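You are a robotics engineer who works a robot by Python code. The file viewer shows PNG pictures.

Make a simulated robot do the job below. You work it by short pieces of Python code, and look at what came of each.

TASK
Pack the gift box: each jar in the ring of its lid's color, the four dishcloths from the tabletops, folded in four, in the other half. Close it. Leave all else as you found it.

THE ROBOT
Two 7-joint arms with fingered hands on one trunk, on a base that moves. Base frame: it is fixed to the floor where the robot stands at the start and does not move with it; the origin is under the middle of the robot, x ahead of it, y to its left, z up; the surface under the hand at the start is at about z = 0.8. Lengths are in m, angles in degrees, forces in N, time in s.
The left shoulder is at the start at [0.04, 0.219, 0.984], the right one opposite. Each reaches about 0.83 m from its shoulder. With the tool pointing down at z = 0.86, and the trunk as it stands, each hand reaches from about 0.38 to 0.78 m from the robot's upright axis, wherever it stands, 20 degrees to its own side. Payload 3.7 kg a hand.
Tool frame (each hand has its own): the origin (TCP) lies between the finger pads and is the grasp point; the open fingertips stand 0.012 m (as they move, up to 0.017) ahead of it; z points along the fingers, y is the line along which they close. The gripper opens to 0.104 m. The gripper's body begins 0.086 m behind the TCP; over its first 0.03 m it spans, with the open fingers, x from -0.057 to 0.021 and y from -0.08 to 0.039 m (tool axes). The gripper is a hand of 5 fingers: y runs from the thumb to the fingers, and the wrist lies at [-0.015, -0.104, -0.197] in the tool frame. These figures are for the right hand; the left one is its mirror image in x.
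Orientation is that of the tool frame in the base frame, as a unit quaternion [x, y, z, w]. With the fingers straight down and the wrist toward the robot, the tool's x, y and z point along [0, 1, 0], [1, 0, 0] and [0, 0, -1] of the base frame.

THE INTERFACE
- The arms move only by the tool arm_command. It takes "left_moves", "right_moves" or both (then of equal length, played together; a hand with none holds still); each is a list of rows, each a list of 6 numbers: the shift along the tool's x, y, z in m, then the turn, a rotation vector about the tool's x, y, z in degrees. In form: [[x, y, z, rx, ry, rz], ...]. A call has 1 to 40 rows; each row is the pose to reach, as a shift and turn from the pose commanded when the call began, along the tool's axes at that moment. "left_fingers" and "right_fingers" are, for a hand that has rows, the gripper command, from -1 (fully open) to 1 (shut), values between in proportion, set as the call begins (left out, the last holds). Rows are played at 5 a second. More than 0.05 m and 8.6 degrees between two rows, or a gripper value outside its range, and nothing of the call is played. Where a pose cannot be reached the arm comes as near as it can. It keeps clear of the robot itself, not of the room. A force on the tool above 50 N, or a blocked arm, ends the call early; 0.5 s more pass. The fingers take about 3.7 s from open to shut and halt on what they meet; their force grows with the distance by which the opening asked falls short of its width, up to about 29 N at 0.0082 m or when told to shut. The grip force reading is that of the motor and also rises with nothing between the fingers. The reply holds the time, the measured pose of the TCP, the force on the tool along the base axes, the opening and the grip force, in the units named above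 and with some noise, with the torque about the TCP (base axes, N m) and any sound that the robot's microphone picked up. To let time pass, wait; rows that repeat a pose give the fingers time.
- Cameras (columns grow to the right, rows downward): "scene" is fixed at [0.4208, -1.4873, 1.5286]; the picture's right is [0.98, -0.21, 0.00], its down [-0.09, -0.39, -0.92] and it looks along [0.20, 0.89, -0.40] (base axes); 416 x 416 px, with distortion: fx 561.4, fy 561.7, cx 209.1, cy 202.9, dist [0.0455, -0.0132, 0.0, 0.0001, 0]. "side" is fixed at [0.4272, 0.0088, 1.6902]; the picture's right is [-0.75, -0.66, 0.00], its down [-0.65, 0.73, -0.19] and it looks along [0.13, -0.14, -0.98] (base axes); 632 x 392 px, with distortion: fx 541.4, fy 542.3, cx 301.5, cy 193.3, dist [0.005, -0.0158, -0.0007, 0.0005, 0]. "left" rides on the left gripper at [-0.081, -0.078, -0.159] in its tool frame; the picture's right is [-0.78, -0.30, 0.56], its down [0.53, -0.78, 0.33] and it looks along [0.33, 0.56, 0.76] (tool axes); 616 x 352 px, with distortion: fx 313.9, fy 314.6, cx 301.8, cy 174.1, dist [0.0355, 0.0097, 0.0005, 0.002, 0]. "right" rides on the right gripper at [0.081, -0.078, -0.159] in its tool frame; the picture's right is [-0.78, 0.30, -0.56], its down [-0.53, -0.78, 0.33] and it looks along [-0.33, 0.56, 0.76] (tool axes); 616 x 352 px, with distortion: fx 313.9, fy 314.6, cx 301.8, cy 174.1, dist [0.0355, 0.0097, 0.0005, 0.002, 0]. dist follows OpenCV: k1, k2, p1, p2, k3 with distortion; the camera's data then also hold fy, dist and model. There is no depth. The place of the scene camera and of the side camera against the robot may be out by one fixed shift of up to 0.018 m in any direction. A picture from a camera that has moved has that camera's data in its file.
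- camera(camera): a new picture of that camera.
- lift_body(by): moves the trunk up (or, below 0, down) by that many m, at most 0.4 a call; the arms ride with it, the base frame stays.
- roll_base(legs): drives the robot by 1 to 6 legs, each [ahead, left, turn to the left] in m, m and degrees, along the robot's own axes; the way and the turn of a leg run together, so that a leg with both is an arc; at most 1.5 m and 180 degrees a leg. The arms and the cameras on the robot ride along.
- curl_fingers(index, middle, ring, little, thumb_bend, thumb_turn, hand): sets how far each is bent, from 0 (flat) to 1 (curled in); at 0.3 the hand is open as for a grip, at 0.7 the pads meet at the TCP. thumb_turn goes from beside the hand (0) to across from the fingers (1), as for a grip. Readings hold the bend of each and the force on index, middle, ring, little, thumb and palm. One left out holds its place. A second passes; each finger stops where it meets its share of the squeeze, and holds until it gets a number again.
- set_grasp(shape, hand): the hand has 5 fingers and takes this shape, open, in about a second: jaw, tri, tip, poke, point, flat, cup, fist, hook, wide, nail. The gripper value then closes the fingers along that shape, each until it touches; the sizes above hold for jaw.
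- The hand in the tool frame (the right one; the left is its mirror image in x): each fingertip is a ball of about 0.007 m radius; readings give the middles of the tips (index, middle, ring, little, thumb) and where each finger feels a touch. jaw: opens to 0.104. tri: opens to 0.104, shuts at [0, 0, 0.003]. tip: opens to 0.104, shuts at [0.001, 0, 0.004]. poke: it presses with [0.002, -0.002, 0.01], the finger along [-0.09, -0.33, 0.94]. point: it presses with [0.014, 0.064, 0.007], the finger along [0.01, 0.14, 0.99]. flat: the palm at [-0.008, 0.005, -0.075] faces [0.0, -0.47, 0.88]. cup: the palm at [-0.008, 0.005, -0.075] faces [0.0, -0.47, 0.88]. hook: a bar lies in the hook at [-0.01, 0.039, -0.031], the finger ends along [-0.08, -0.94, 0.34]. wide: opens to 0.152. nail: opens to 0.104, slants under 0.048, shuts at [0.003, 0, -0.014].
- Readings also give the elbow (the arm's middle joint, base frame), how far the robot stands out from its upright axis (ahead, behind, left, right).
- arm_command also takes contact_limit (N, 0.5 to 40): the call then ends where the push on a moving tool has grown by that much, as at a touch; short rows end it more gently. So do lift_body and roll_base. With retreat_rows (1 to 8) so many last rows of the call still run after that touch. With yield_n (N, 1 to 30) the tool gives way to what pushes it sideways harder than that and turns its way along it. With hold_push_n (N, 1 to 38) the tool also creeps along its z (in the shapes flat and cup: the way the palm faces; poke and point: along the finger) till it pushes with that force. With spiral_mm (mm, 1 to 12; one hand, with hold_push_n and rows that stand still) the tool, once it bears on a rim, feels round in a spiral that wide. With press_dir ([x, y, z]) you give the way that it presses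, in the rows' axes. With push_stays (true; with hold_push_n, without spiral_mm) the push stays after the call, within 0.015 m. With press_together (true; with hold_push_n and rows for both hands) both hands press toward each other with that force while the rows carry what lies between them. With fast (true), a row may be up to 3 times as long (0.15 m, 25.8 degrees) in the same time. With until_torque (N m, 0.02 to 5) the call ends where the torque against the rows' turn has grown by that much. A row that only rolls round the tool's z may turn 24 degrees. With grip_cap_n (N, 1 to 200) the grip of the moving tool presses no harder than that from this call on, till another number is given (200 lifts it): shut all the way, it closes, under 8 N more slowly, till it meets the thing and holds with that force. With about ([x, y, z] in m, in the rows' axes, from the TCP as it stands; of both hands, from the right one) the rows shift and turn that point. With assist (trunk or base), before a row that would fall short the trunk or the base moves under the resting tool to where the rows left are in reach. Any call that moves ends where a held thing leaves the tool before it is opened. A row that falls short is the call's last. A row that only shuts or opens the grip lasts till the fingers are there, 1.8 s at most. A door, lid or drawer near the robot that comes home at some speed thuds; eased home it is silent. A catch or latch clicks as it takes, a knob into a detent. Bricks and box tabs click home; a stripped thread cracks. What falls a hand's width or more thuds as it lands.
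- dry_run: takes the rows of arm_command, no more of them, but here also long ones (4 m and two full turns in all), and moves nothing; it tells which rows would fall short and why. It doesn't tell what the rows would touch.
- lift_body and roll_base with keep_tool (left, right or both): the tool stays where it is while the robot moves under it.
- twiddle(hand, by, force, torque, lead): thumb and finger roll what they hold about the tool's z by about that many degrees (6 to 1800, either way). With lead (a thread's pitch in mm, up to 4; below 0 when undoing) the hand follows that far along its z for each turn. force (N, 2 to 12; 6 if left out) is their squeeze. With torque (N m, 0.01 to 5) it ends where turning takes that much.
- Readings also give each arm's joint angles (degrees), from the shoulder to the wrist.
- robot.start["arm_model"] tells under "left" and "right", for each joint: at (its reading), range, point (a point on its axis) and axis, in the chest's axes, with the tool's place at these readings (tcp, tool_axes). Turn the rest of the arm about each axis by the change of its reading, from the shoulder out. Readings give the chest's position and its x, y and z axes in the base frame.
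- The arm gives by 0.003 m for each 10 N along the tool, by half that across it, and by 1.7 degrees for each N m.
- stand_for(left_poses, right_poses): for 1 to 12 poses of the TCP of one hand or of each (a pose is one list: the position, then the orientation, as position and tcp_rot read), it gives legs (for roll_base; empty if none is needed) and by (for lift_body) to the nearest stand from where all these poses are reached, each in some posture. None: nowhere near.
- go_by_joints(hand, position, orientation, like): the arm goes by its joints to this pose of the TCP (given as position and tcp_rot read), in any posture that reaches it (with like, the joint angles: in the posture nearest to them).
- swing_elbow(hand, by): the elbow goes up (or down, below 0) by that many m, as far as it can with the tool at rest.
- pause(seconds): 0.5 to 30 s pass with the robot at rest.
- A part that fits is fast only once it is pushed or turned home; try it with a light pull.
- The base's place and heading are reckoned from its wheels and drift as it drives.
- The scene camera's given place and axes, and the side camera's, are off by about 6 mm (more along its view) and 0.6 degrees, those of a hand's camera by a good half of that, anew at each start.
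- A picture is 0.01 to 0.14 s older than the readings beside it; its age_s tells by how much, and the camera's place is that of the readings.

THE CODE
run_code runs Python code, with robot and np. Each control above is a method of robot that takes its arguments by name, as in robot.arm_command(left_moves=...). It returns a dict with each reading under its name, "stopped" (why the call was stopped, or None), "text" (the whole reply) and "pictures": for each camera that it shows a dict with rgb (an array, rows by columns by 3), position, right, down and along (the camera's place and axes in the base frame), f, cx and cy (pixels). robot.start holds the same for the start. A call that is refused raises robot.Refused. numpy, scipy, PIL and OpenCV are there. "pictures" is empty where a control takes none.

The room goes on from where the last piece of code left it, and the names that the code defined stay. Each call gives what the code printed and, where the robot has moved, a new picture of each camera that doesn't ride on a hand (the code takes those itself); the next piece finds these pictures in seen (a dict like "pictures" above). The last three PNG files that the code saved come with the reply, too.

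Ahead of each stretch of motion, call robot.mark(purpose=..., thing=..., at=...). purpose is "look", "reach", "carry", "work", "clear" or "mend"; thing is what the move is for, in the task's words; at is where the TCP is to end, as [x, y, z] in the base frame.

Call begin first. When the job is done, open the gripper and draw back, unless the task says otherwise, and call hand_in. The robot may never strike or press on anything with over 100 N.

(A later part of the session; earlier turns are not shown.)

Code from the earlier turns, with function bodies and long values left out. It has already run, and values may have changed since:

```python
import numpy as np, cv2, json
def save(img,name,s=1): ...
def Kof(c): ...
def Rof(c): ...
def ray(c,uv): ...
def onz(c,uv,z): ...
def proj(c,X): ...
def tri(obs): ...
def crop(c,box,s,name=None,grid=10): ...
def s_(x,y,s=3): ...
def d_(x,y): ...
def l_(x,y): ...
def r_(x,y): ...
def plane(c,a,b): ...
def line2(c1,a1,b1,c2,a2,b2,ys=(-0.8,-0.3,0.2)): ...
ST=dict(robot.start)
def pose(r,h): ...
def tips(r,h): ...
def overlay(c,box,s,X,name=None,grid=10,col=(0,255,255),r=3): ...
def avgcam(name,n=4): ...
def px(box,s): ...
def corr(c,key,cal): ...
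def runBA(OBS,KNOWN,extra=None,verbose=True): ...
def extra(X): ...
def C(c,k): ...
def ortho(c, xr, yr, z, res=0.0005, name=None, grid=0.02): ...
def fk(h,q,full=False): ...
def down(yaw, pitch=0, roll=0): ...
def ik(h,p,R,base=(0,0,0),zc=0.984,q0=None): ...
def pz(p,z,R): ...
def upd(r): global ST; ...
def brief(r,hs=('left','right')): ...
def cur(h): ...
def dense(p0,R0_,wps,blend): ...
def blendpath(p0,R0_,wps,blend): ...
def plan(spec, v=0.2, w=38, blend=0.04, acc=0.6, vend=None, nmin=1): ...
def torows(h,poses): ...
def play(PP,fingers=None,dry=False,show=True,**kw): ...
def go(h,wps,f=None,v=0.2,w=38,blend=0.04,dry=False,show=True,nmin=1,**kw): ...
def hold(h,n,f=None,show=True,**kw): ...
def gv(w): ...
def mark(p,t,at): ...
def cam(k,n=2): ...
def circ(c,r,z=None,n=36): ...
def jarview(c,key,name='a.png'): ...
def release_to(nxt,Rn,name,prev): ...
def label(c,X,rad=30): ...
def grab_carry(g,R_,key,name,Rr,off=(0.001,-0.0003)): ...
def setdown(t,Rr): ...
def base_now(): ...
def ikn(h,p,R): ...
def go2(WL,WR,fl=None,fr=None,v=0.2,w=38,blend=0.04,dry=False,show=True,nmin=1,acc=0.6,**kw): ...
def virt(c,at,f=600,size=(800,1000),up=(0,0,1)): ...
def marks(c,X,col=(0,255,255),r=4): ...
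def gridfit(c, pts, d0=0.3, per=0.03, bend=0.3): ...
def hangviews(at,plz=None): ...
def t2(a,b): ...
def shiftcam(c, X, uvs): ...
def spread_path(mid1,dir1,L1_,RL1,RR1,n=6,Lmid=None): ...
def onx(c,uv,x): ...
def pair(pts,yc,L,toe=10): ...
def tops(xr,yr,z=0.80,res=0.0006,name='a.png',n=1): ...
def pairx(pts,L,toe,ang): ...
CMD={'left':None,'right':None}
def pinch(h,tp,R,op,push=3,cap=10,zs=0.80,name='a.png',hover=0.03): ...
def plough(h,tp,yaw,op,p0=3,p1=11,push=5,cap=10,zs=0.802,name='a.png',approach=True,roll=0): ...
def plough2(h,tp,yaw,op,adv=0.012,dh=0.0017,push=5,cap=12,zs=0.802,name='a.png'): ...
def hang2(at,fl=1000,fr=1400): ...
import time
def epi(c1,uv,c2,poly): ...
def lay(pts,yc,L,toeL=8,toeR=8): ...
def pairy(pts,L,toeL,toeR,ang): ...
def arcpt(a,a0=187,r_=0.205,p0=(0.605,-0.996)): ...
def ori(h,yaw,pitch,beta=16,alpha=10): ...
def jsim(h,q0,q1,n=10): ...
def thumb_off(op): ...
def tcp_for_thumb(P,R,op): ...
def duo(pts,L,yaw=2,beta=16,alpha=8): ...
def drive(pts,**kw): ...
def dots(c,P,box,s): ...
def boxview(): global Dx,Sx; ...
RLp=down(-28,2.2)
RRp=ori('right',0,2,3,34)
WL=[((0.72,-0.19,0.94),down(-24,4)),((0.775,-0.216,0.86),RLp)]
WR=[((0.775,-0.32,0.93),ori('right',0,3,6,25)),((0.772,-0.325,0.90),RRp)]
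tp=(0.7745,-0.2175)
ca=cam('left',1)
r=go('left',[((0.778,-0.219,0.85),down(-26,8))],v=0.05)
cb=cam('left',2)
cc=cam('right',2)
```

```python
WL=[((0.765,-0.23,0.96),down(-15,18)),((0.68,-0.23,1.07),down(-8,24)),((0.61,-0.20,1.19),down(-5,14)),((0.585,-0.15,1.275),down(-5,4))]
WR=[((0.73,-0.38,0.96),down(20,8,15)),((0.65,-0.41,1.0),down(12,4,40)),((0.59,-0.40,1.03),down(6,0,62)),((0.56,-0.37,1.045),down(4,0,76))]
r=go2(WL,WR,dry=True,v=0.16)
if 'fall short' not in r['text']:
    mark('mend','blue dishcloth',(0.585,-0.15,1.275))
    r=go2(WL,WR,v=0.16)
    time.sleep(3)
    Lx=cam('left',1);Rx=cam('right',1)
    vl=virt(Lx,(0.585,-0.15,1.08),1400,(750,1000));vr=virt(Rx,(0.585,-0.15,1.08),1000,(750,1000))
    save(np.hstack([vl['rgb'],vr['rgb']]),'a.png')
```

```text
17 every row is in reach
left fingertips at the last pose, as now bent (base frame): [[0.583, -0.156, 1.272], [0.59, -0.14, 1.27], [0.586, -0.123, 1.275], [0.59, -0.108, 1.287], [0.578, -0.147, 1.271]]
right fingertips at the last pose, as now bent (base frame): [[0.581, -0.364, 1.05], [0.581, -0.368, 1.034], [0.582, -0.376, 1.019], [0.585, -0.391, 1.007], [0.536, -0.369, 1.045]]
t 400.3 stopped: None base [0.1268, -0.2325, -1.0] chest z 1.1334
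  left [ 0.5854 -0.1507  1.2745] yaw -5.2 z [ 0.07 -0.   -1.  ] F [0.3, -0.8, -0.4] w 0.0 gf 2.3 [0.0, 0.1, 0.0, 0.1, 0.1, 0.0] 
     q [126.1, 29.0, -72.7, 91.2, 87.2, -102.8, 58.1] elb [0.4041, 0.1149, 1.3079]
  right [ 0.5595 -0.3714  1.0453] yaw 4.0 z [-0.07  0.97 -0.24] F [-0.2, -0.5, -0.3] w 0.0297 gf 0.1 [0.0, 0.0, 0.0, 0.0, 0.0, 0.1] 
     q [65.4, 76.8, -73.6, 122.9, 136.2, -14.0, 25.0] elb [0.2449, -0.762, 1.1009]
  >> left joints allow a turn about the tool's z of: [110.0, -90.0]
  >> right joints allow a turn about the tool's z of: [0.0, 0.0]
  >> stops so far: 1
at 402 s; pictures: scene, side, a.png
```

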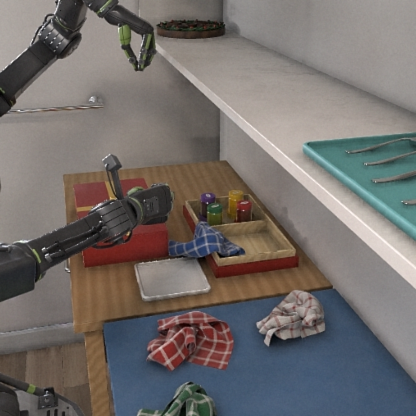

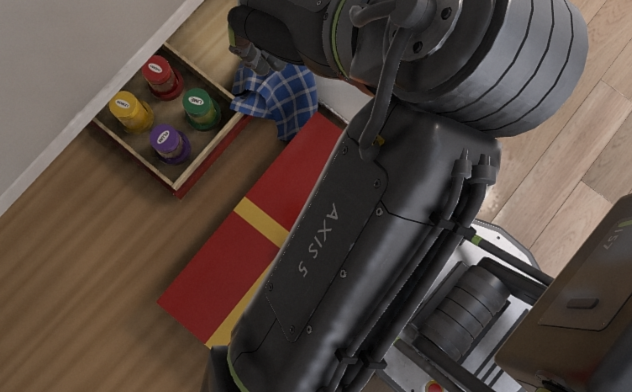

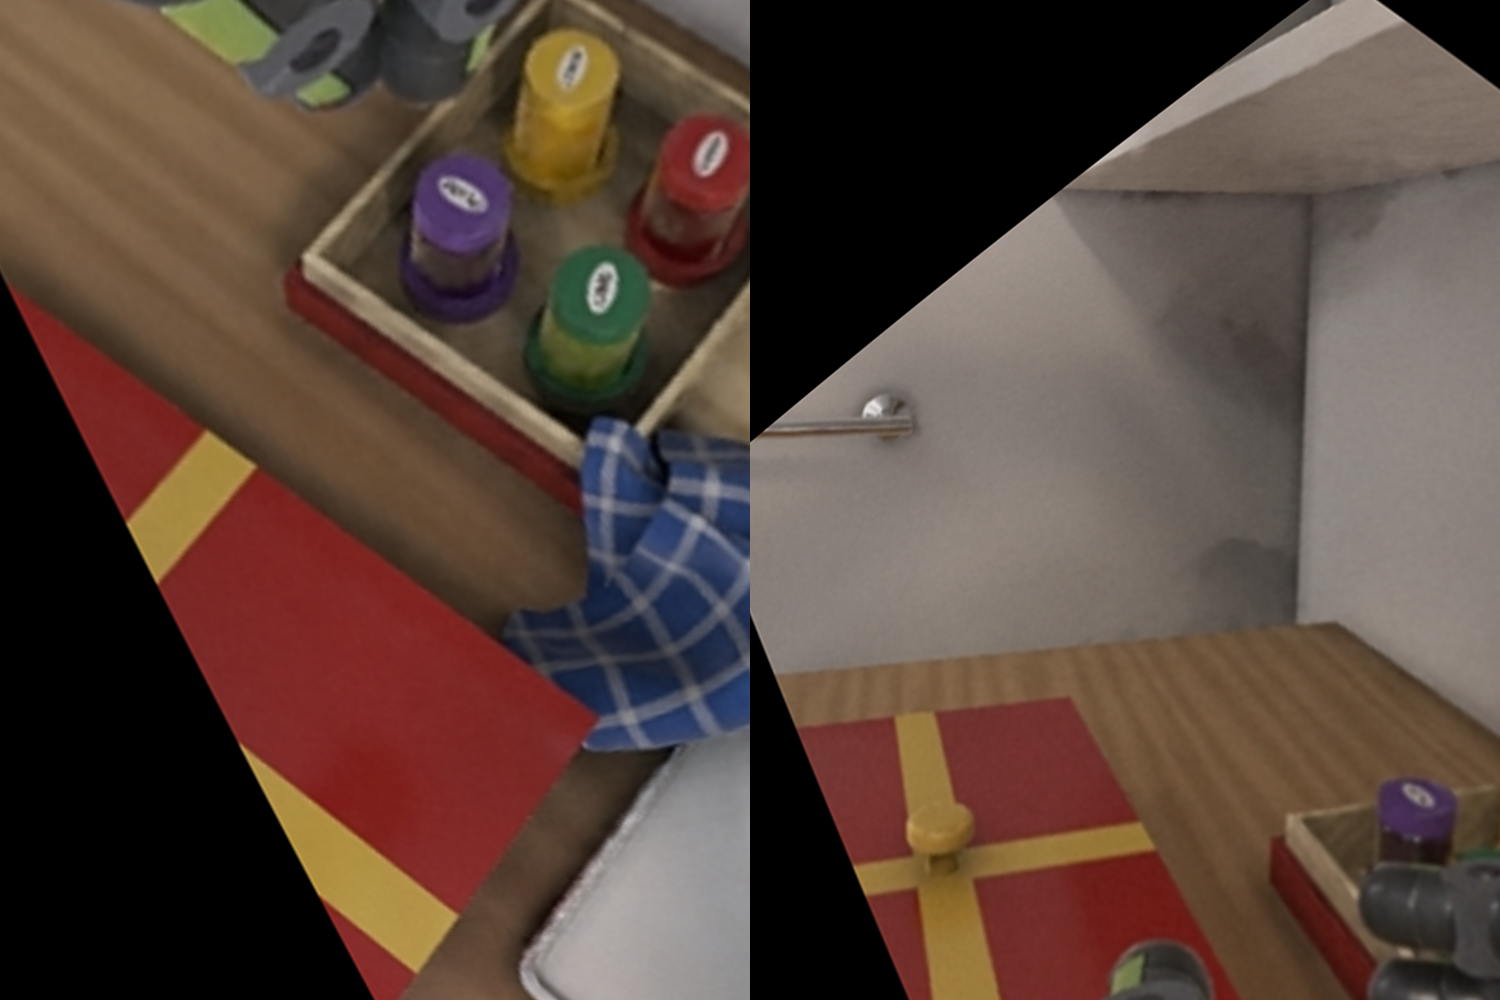

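```python
Lx=cam('left',3);Sx=cam('scene',3);Dx=cam('side',3)
save(np.hstack([virt(Lx,(0.70,-0.24,0.83),2000,(750,750))['rgb'],virt(Dx,(0.70,-0.22,0.83),3200,(750,750),up=(1,0,0))['rgb']]),'a.png')
vs=virt(Sx,(0.70,-0.24,0.83),5000,(1100,600));save(vs['rgb'],'b.png')
```

```text
at 405 s; pictures: a.png, b.png
```

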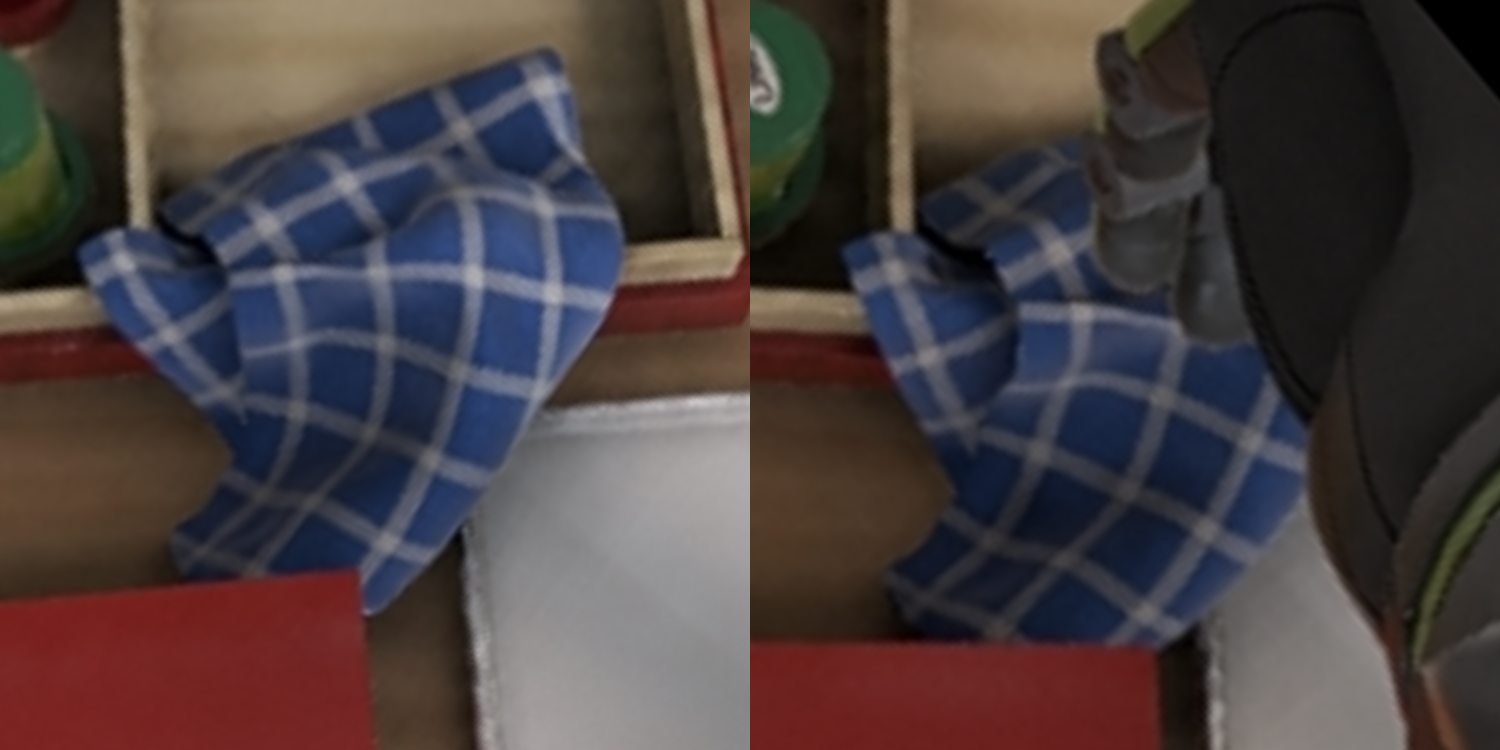

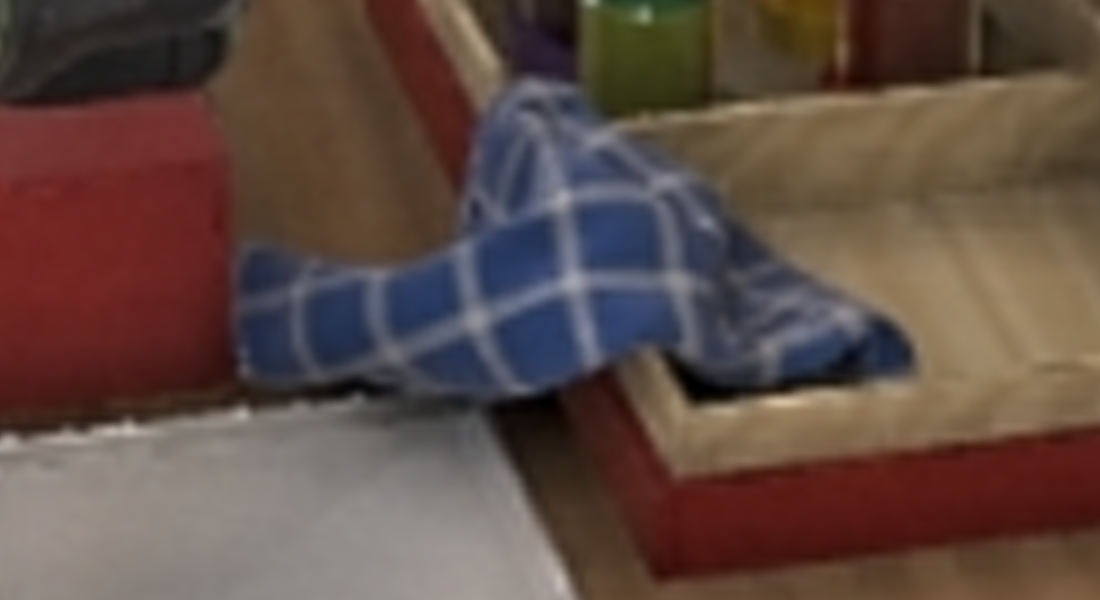

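```python
vl0=virt(Lx,(0.70,-0.24,0.83),2000,(750,750));vd0=virt(Dx,(0.70,-0.22,0.83),3200,(750,750),up=(1,0,0))
mark('mend','blue dishcloth',(0.72,-0.15,0.87))
r=go('left',[((0.60,-0.145,1.15),down(-8,10)),((0.66,-0.135,0.98),down(-15,15))],f=gv(0.04),v=0.18)
Lx=cam('left',3)
vl=virt(Lx,(0.70,-0.20,0.84),1500,(1100,900));save(vl['rgb'],'a.png')
```

```text
t 408.3 stopped: None base [0.1268, -0.2325, -1.0] chest z 1.1323
  left [ 0.6597 -0.1343  0.9797] yaw -15.2 z [ 0.25 -0.06 -0.97] F [0.2, -0.1, -0.4] w 0.0413 gf 0.1 [0.1, 0.0, 0.0, 0.0, 0.0, 0.0] 
     q [91.5, 46.4, -89.4, 118.3, 44.8, -66.1, 67.8] elb [0.411, 0.193, 1.139]
  >> left joints allow a turn about the tool's z of: [210.0, -120.0]
  >> stops so far: 1
at 408 s; pictures: scene, side, a.png
```

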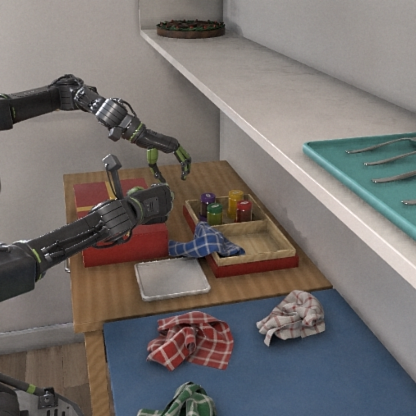

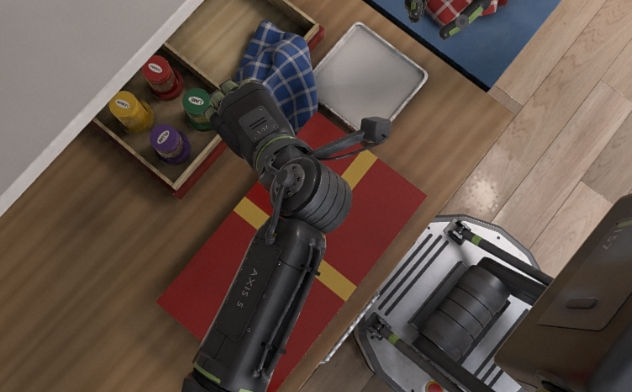

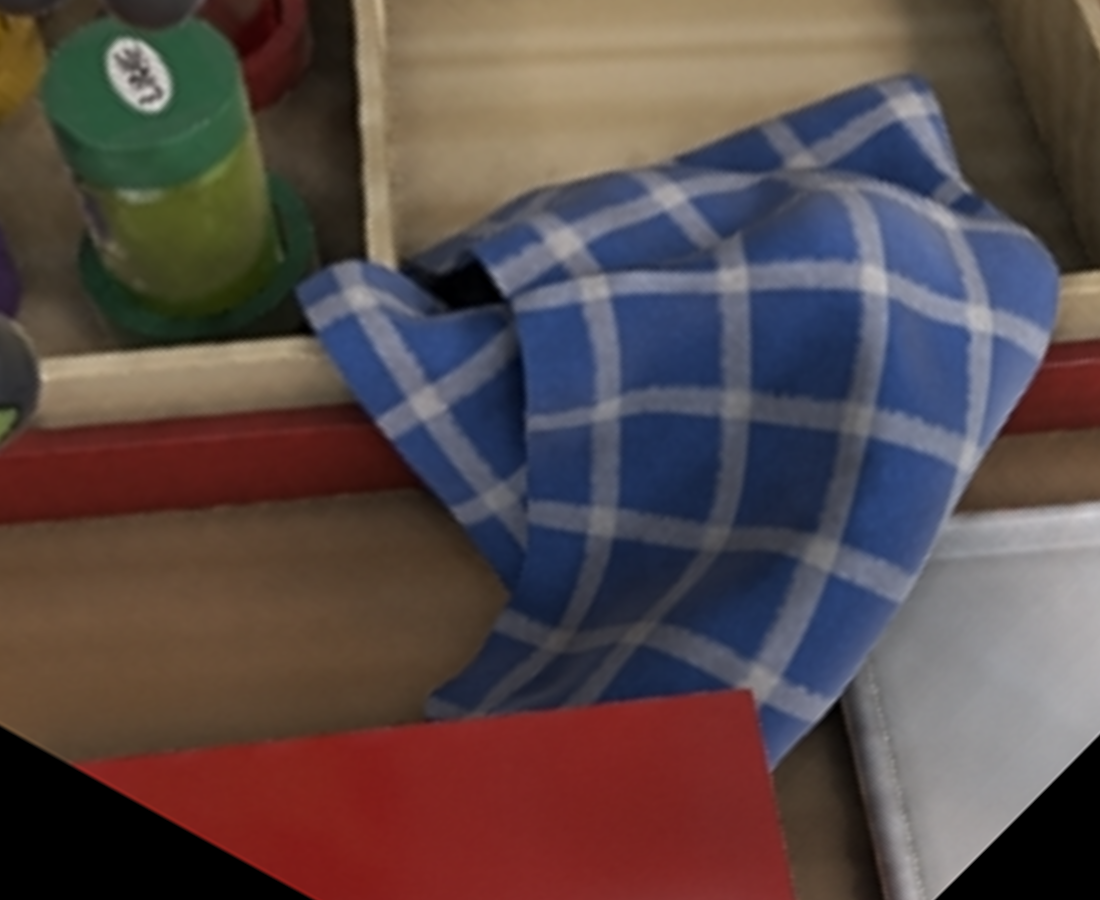

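```python
for a,b in [((296,290),(79,249)),((357,295),(122,260)),((428,400),(170,335)),((500,497),(228,392)),((388,432),(142,348)),((350,262),(125,228)),((135,75),(-20,130))]: print(a,tri([(vl,a),(vl0,b)]))
print(onz(vl,(138,76),0.877),onz(vl,(375,250),0.845),onz(vl,(250,345),0.845),onz(vl,(250,365),0.845),onz(vl,(750,690),0.875))
print(vl['position'],vl0['position'])
```

```text
(296, 290) (array([ 0.7406, -0.1483,  0.8492]), [0.0016, 0.0016])
(357, 295) (array([ 0.7342, -0.1622,  0.854 ]), [0.0016, 0.0016])
(428, 400) (array([ 0.7128, -0.1757,  0.8429]), [0.0012, 0.0012])
(500, 497) (array([ 0.7025, -0.1908,  0.8164]), [0.002, 0.002])
(388, 432) (array([ 0.7137, -0.1658,  0.8302]), [0.0011, 0.0011])
(350, 262) (array([ 0.7465, -0.1617,  0.8503]), [0.0028, 0.0028])
(135, 75) (array([ 0.7579, -0.125 ,  0.899 ]), [0.0033, 0.0033])
[ 0.7811 -0.1156  0.877 ] [ 0.7544 -0.164   0.845 ] [ 0.7295 -0.1361  0.845 ] [ 0.724  -0.1362  0.845 ] [ 0.627  -0.2281  0.875 ]
[ 0.5279 -0.1861  1.1112] [ 0.4911 -0.227   1.4253]
at 408 s; pictures: none, as the robot has not moved
```

```python
R=down(-82,2.2);tp=(0.727,-0.169)
W=[((0.71,-0.16,0.93),down(-60,6)),((*tp,0.882),R)]
r=go('left',W,dry=True)
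if 'fall short' not in r['text']:
    r=go('left',W,f=gv(0.03),v=0.12)
    Lx=cam('left',3)
    vl1=vl
    vl=virt(Lx,(0.727,-0.17,0.85),1700,(750,750))
    save(np.hstack([vl['rgb'],ortho(Lx,(0.66,0.81),(-0.24,-0.09),0.847,0.0002,None,0.01)]),'a.png')
    print(tips(ST,'left'))
```

```text
11 every row is in reach
left fingertips at the last pose, as now bent (base frame): [[0.724, -0.196, 0.879], [0.741, -0.194, 0.879], [0.758, -0.192, 0.883], [0.772, -0.192, 0.895], [0.723, -0.14, 0.878]]
t 410.8 stopped: None base [0.1268, -0.2325, -1.0] chest z 1.1331
  left [ 0.7262 -0.1692  0.8817] yaw -82.0 z [ 0.   -0.03 -1.  ] F [-0.1, 1.9, 1.4] w 0.03 gf 0.2 [0.0, 0.0, 0.0, 0.0, 0.0, 0.0] 
     q [80.9, 24.4, -82.8, 57.4, 112.6, -63.9, -56.2] elb [0.469, 0.0889, 1.0891]
  >> left joints allow a turn about the tool's z of: [30.0, -180.0]
  >> stops so far: 1
Traceback (most recent call last):
  File "code130", line 9, in <module>
    save(np.hstack([vl['rgb'],ortho(Lx,(0.66,0.81),(-0.24,-0.09),0.847,0.0002,None,0.01)]),'a.png')
         ~~~~~~~~~^^^^^^^^^^^^^^^^^^^^^^^^^^^^^^^^^^^^^^^^^^^^^^^^^^^^^^^^^^^^^^^^^^^^^^^^
ValueError: all the input array dimensions except for the concatenation axis must match exactly, but along dimension 0, the array at index 0 has size 750 and the array at index 1 has size 751
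at 411 s; pictures: scene, side
```

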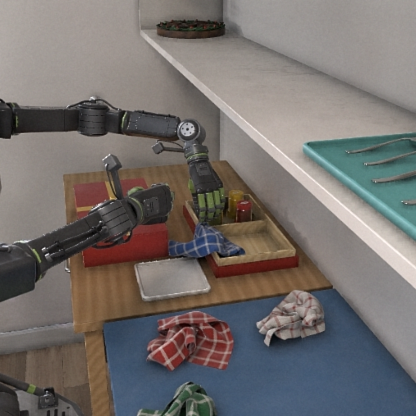

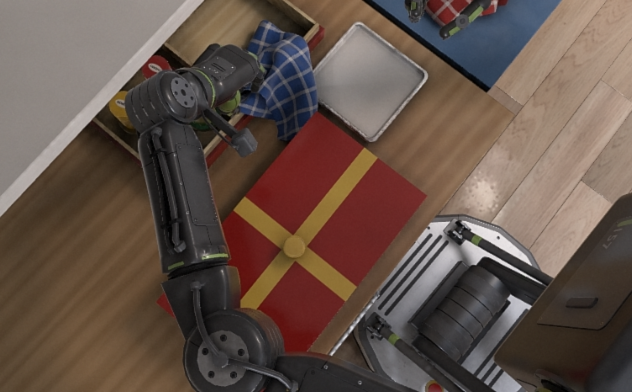

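```python
def hs(ims):
    H=max(i.shape[0] for i in ims);return np.hstack([np.pad(i,((0,H-i.shape[0]),(0,0),(0,0))) for i in ims])
save(hs([vl['rgb'],ortho(Lx,(0.66,0.81),(-0.24,-0.09),0.847,0.0002,None,0.01)]),'a.png')
print(tips(ST,'left'),vl['position'])
```

```text
[[ 0.724  -0.1912  0.8786]
 [ 0.7394 -0.19    0.8781]
 [ 0.7571 -0.1876  0.883 ]
 [ 0.7712 -0.188   0.8939]
 [ 0.7224 -0.1463  0.8775]] [ 0.6325 -0.1006  1.0361]
at 411 s; pictures: a.png
```

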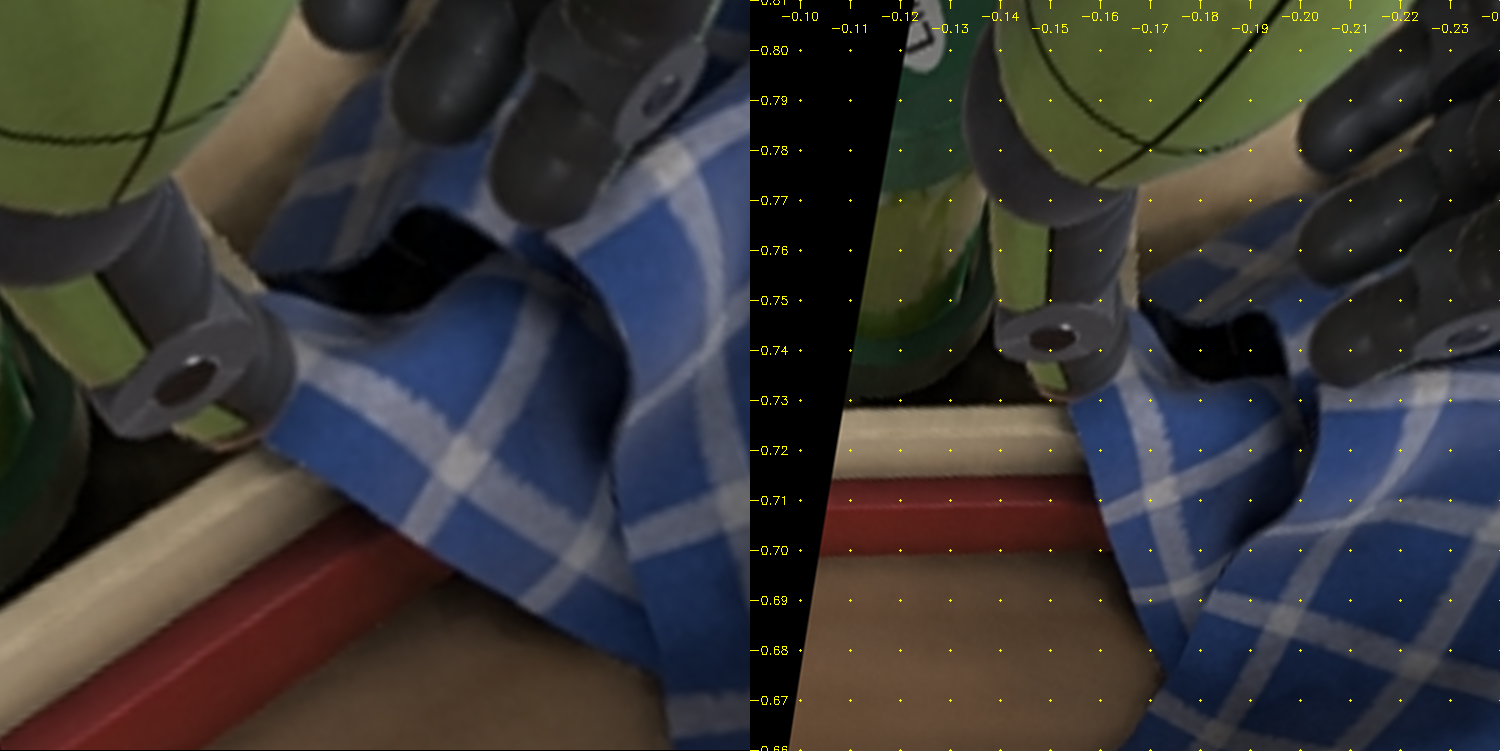

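```python
R=down(-80,2.0);tp=(0.7285,-0.1655)
go('left',[((*tp,0.868),R)],v=0.05,show=False,f=gv(0.027))
r=go('left',[((*tp,0.848),R)],v=0.04,contact_limit=2,show=False)
print(r['left_position'],r['stopped'],tips(r,'left')[[0,1,4]])
ca=cam('left',1)
if r['stopped']:
    r=hold('left',7,f=1,hold_push_n=2.5,grip_cap_n=12);CMD['left']=None
    print(r['left_fingertips'],r['left_position'])
cb=cam('left',2)
save(np.hstack([virt(c,(0.727,-0.17,0.85),1900,(750,700))['rgb'] for c in (ca,cb)]),'a.png')
```

```text
[0.7287, -0.1649, 0.862] stopped in row 2 (left hand): the force on the tool changed by as much as was asked; the commanded pose now lies on the row's line, as far along as the tool got [[ 0.7264 -0.1857  0.8582]
 [ 0.7423 -0.184   0.8583]
 [ 0.7254 -0.1434  0.8591]]
t 416.1 stopped: None base [0.1268, -0.2325, -1.0] chest z 1.1338
  left [ 0.7283 -0.1651  0.8619] yaw -80.2 z [ 0.   -0.03 -1.  ] F [-0.5, -0.2, 2.7] w 0.0 gf 12.6 [0.0, 0.0, 0.1, 0.0, 0.1, 0.1] 
     q [78.6, 24.3, -82.5, 56.6, 111.3, -62.0, -56.2] elb [0.4671, 0.0891, 1.078]
  >> left joints allow a turn about the tool's z of: [30.0, -170.0]
  >> stops so far: 1
[[-0.0085, 0.0009, 0.0038], [0.0115, 0.0024, 0.0057], [0.0279, -0.0002, 0.0011], [0.0434, 0.001, -0.0123], [0.0012, -0.0042, 0.0042]] [0.7283, -0.1651, 0.8619]
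at 416 s; pictures: scene, side, a.png
```

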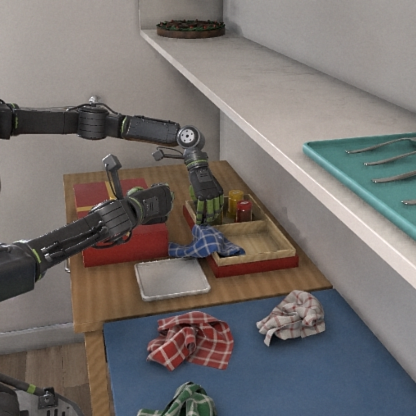

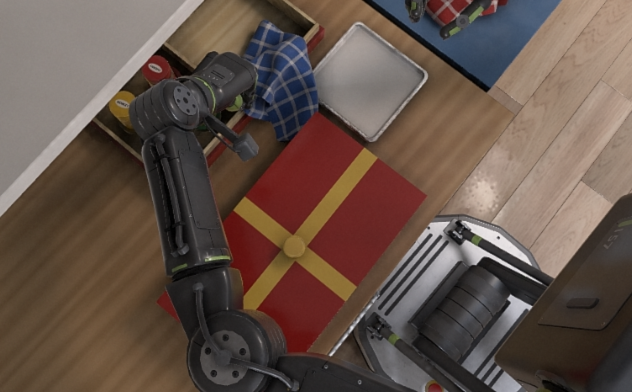

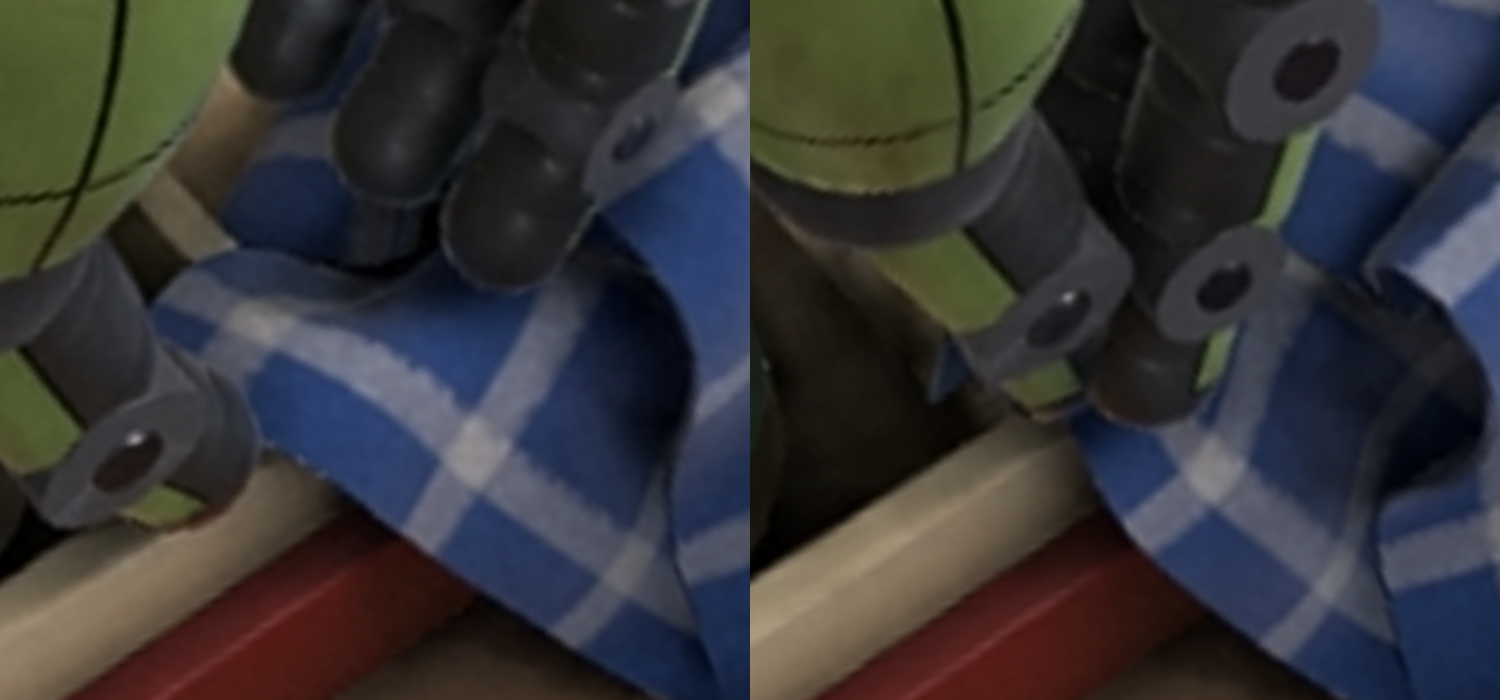

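```python
r=go('left',[((0.724,-0.172,0.905),down(-74,4))],v=0.05)
time.sleep(1)
cb=cam('left',2);Sx=cam('scene',3)
save(hs([virt(cb,(0.724,-0.18,0.89),1700,(750,700))['rgb'],virt(Sx,(0.71,-0.19,0.87),5000,(750,700))['rgb']]),'a.png')
print(r['left_fingertips'])
```

```text
t 417.5 stopped: None base [0.1268, -0.2325, -1.0] chest z 1.1338
  left [ 0.7237 -0.1717  0.9037] yaw -74.0 z [ 0.03 -0.07 -1.  ] F [0.1, -0.1, -0.3] w 0.0 gf 11.7 [0.0, 0.1, 0.0, 0.0, 0.1, 0.0] 
     q [81.4, 29.0, -81.9, 66.9, 108.2, -57.9, -43.5] elb [0.4601, 0.113, 1.0939]
  >> left joints allow a turn about the tool's z of: [40.0, -180.0]
  >> stops so far: 1
[[-0.0085, 0.0009, 0.0038], [0.0115, 0.0024, 0.0057], [0.0279, -0.0002, 0.0011], [0.0434, 0.001, -0.0123], [0.0008, -0.0032, 0.0037]]
at 418 s; pictures: scene, side, a.png
```

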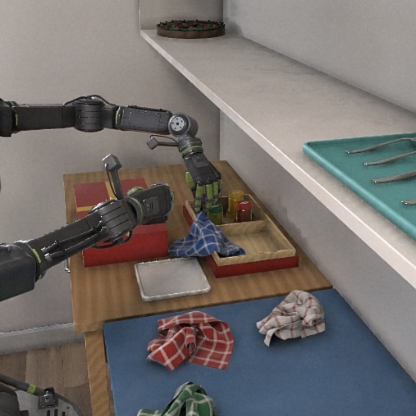

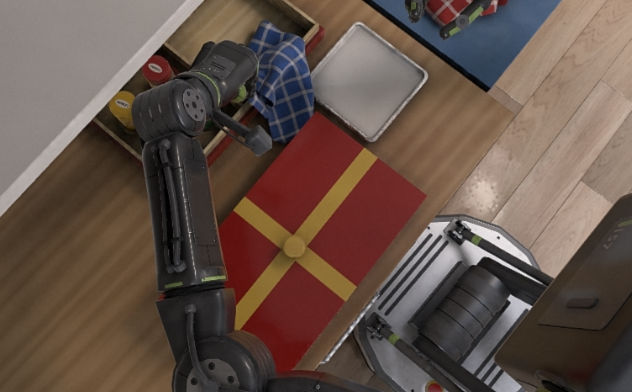

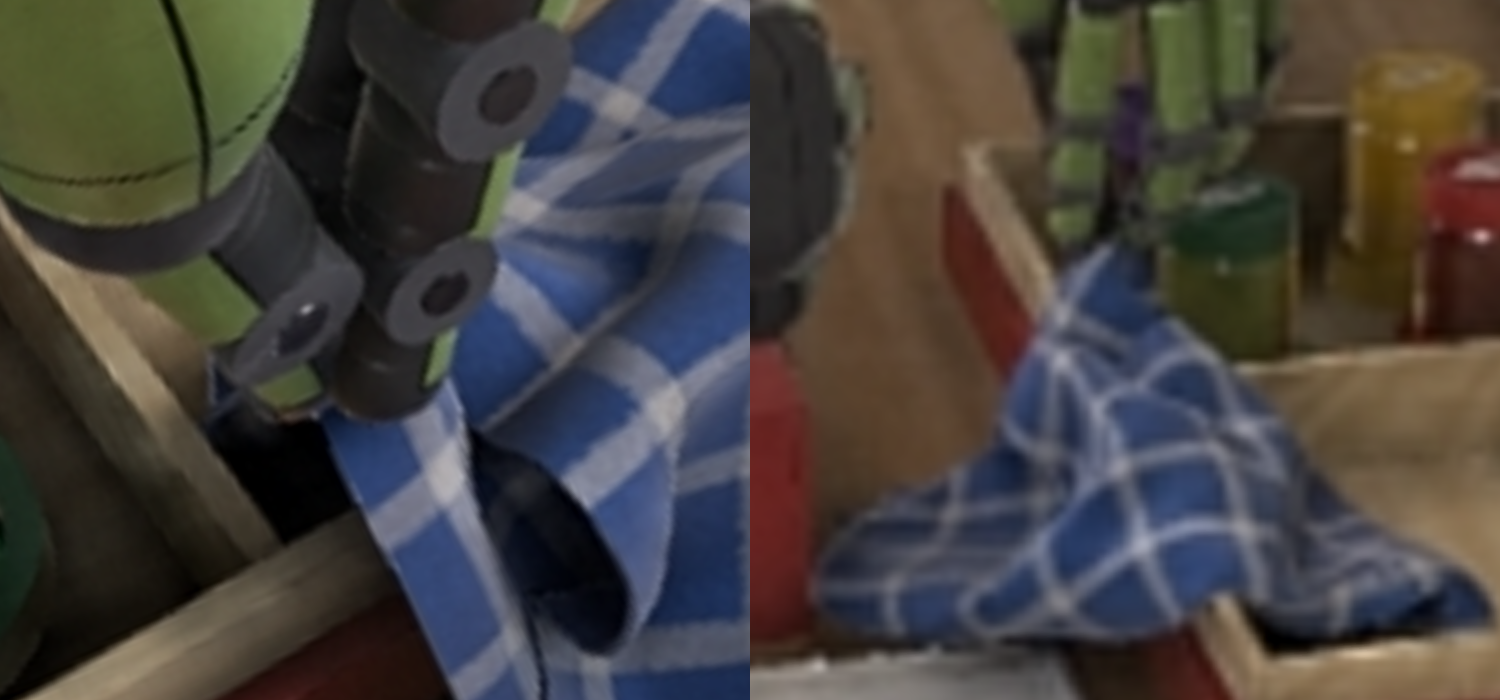

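```python
W=[((0.705,-0.19,1.0),down(-50,14)),((0.655,-0.19,1.10),down(-30,18)),((0.605,-0.18,1.20),down(-15,10)),((0.59,-0.15,1.265),down(-8,4))]
r=go('left',W,dry=True,v=0.13)
if 'fall short' not in r['text']:
    r=go('left',W,v=0.13,grip_cap_n=9.5)
    time.sleep(3)
    def hang3(at,fl=1400,fr=1000):
        return hang2(at,fl,fr)
    vl,vr=hang3((0.59,-0.15,1.08));print(r['left_fingertips'])
```

```text
17 every row is in reach
left fingertips at the last pose, as now bent (base frame): [[0.588, -0.157, 1.259], [0.593, -0.138, 1.257], [0.592, -0.122, 1.261], [0.594, -0.107, 1.275], [0.585, -0.148, 1.258]]
t 421.8 stopped: None base [0.1268, -0.2325, -1.0] chest z 1.1322
  left [ 0.5881 -0.1499  1.2627] yaw -8.0 z [ 0.08 -0.01 -1.  ] F [0.3, -2.5, -1.7] w 0.0 gf 2.7 [0.0, 0.0, 0.0, 0.0, 0.1, 0.0] 
     q [130.2, 31.9, -80.6, 93.6, 91.8, -94.9, 56.5] elb [0.3878, 0.1292, 1.3161]
  >> left joints allow a turn about the tool's z of: [110.0, -100.0]
  >> stops so far: 1
[[-0.0072, 0.0043, 0.0049], [0.0105, 0.0029, 0.0037], [0.0286, 0.0037, 0.0004], [0.0421, 0.0061, -0.0122], [-0.0002, -0.0027, 0.0013]]
at 422 s; pictures: scene, side, a.png
```

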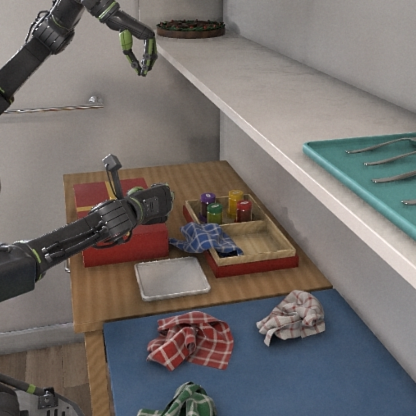

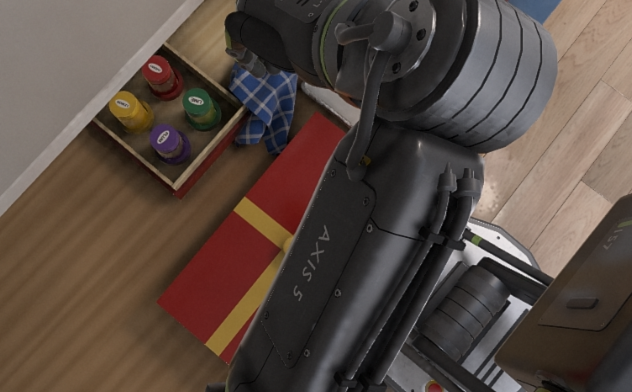

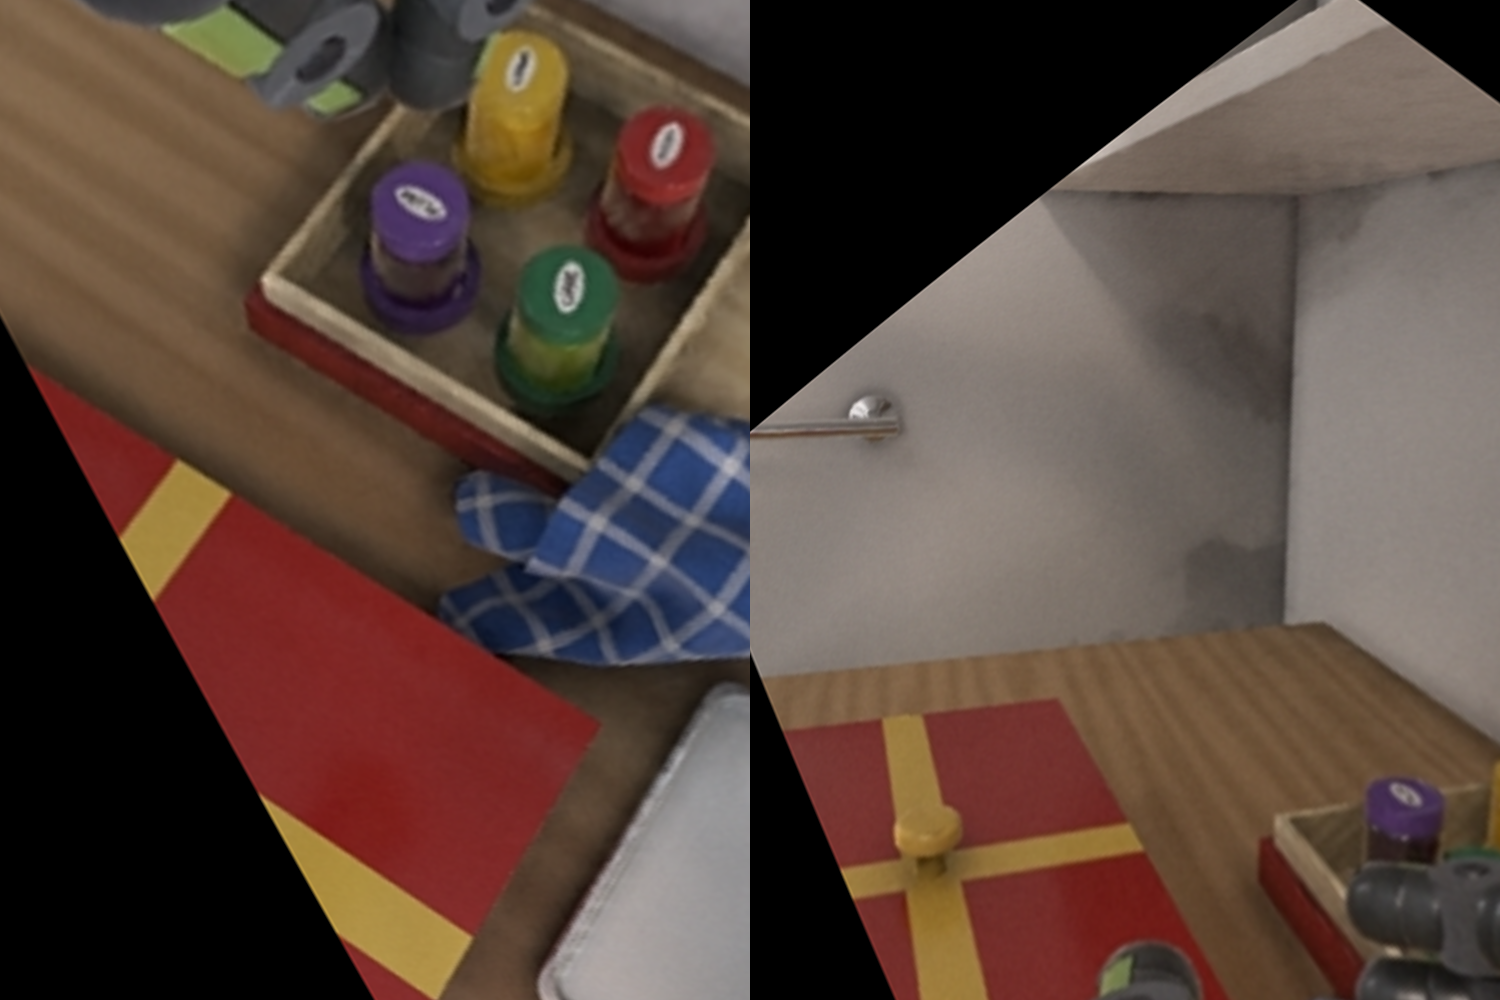

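```python
Lx=cam('left',3);Sx=cam('scene',3);Dx=cam('side',3)
vl0=virt(Lx,(0.70,-0.23,0.83),2200,(750,750));vd0=virt(Dx,(0.70,-0.22,0.83),3200,(750,750),up=(1,0,0))
save(np.hstack([vl0['rgb'],vd0['rgb']]),'a.png')
vs=virt(Sx,(0.70,-0.24,0.83),5000,(1100,600));save(vs['rgb'],'b.png')
print(robot.start['text'][:3000] if 'text' in robot.start else '')
```

```text
time_s: 0.0
left_position: [0.5621, 0.1826, 0.9352]
left_tcp_rot: [0.705, 0.709, 0.0, -0.004]
left_wrist_force: [0.0, 0.0, 0.0]
left_moment: [0.0, 0.0, 0.0]
left_gripper_width: 0.1036
left_finger_force: 0.1
left_shape: jaw
left_bend: [0.3, 0.3, 0.3, 0.3, 0.3, 0.97]
left_finger forces: [0.0, 0.0, 0.0, 0.0, 0.0, 0.1]
left_fingertips: [[-0.0053, 0.0585, 0.0028], [0.0115, 0.0588, 0.0034], [0.0274, 0.0602, -0.0001], [0.043, 0.0566, -0.0195], [-0.0005, -0.0593, 0.0023]]
left_joint angles: [85.9, 36.2, -55.1, 94.6, 58.2, -99.3, 45.8]
left_elbow: [0.306, 0.393, 0.9771]
right_position: [0.4524, -0.3528, 0.9847]
right_tcp_rot: [0.71, 0.705, -0.004, -0.003]
right_wrist_force: [0.0, 0.0, 0.0]
right_moment: [0.0, 0.0, 0.0]
right_gripper_width: 0.1036
right_finger_force: 0.1
right_shape: jaw
right_bend: [0.3, 0.3, 0.3, 0.3, 0.3, 0.97]
right_finger forces: [0.0, 0.0, 0.0, 0.0, 0.0, 0.0]
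right_fingertips: [[0.0064, 0.0574, 0.0028], [-0.0112, 0.0588, 0.0032], [-0.0279, 0.0597, 0.0], [-0.0432, 0.0578, -0.0192], [-0.0002, -0.0589, 0.0016]]
right_joint angles: [79.1, 63.1, -33.7, 107.1, -106.1, 106.8, -148.3]
right_elbow: [0.194, -0.497, 0.9722]
trunk travel left (down, up): [-0.221, 0.25]
robot x, y, heading: [-0.0013, -0.0005, -0.0]
stands out: [0.64, 0.43, 0.47, 0.57]
chest position: [0.0015, -0.0008, 0.9839]
chest axes: [[1.0, 0.0, -0.0015], [0.0, 1.0, 0.0008], [0.0015, -0.0008, 1.0]]
at 422 s; pictures: a.png, b.png
```

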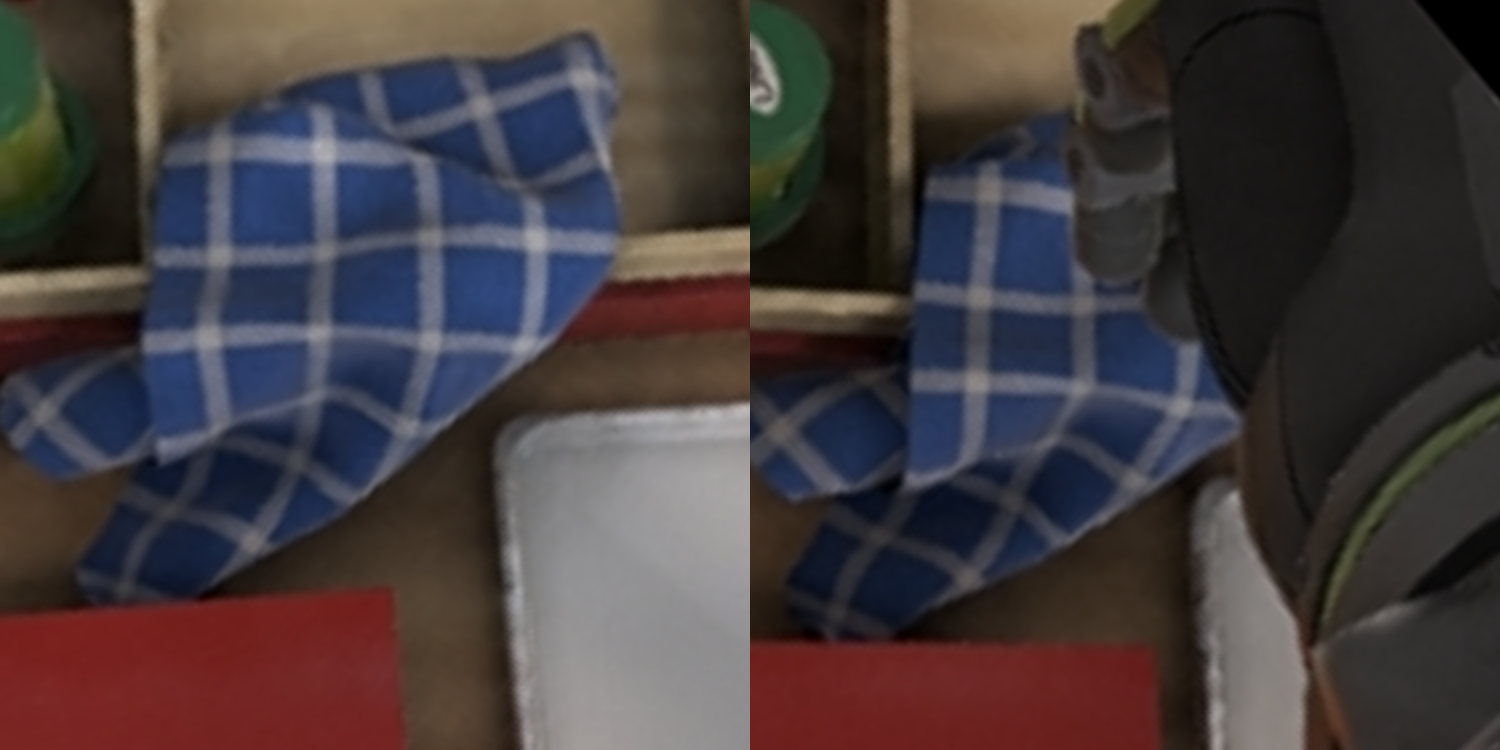

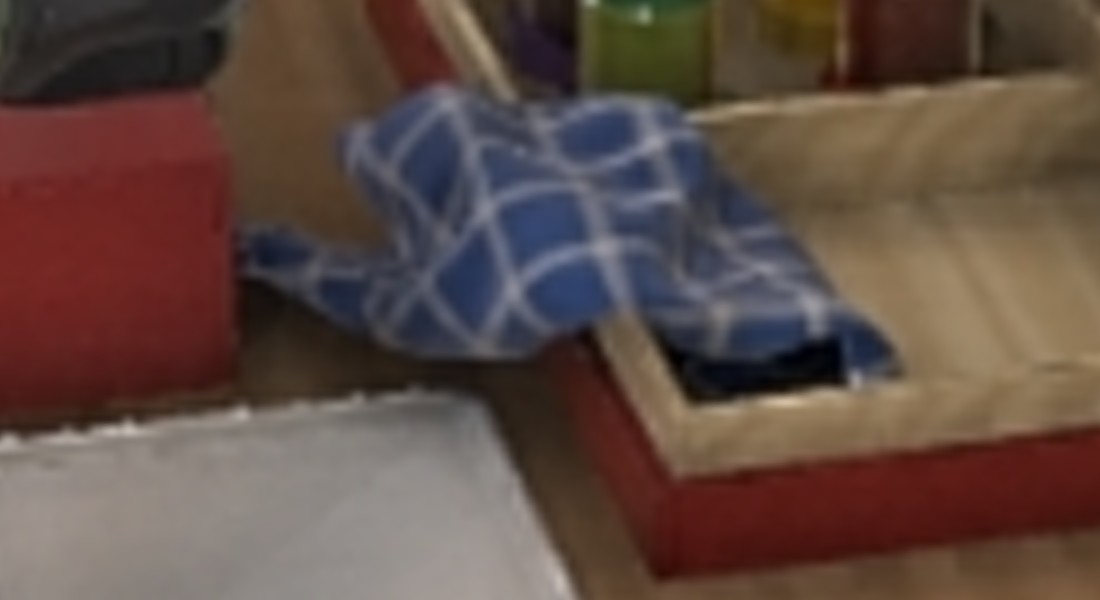

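```python
mark('mend','blue dishcloth',(0.68,-0.14,0.82))
r=go('left',[((0.60,-0.125,1.13),down(-25,6)),((0.655,-0.11,0.96),down(-55,6))],f=gv(0.04),v=0.18)
Lx=cam('left',3)
vl=virt(Lx,(0.68,-0.18,0.82),1600,(1100,900));save(vl['rgb'],'a.png');print(vl['position'])
```

```text
t 425.0 stopped: None base [0.1268, -0.2325, -1.0] chest z 1.1318
  left [ 0.6544 -0.1102  0.9574] yaw -54.7 z [ 0.07 -0.09 -0.99] F [0.1, -0.5, -0.6] w 0.0406 gf 0.1 [0.0, 0.0, 0.1, 0.1, 0.0, 0.0] 
     q [88.6, 51.7, -86.2, 101.2, 93.1, -49.5, -5.4] elb [0.39, 0.2139, 1.1289]
  >> left joints allow a turn about the tool's z of: [160.0, -190.0]
  >> stops so far: 1
[ 0.5318 -0.083   1.1044]
at 425 s; pictures: scene, side, a.png
```

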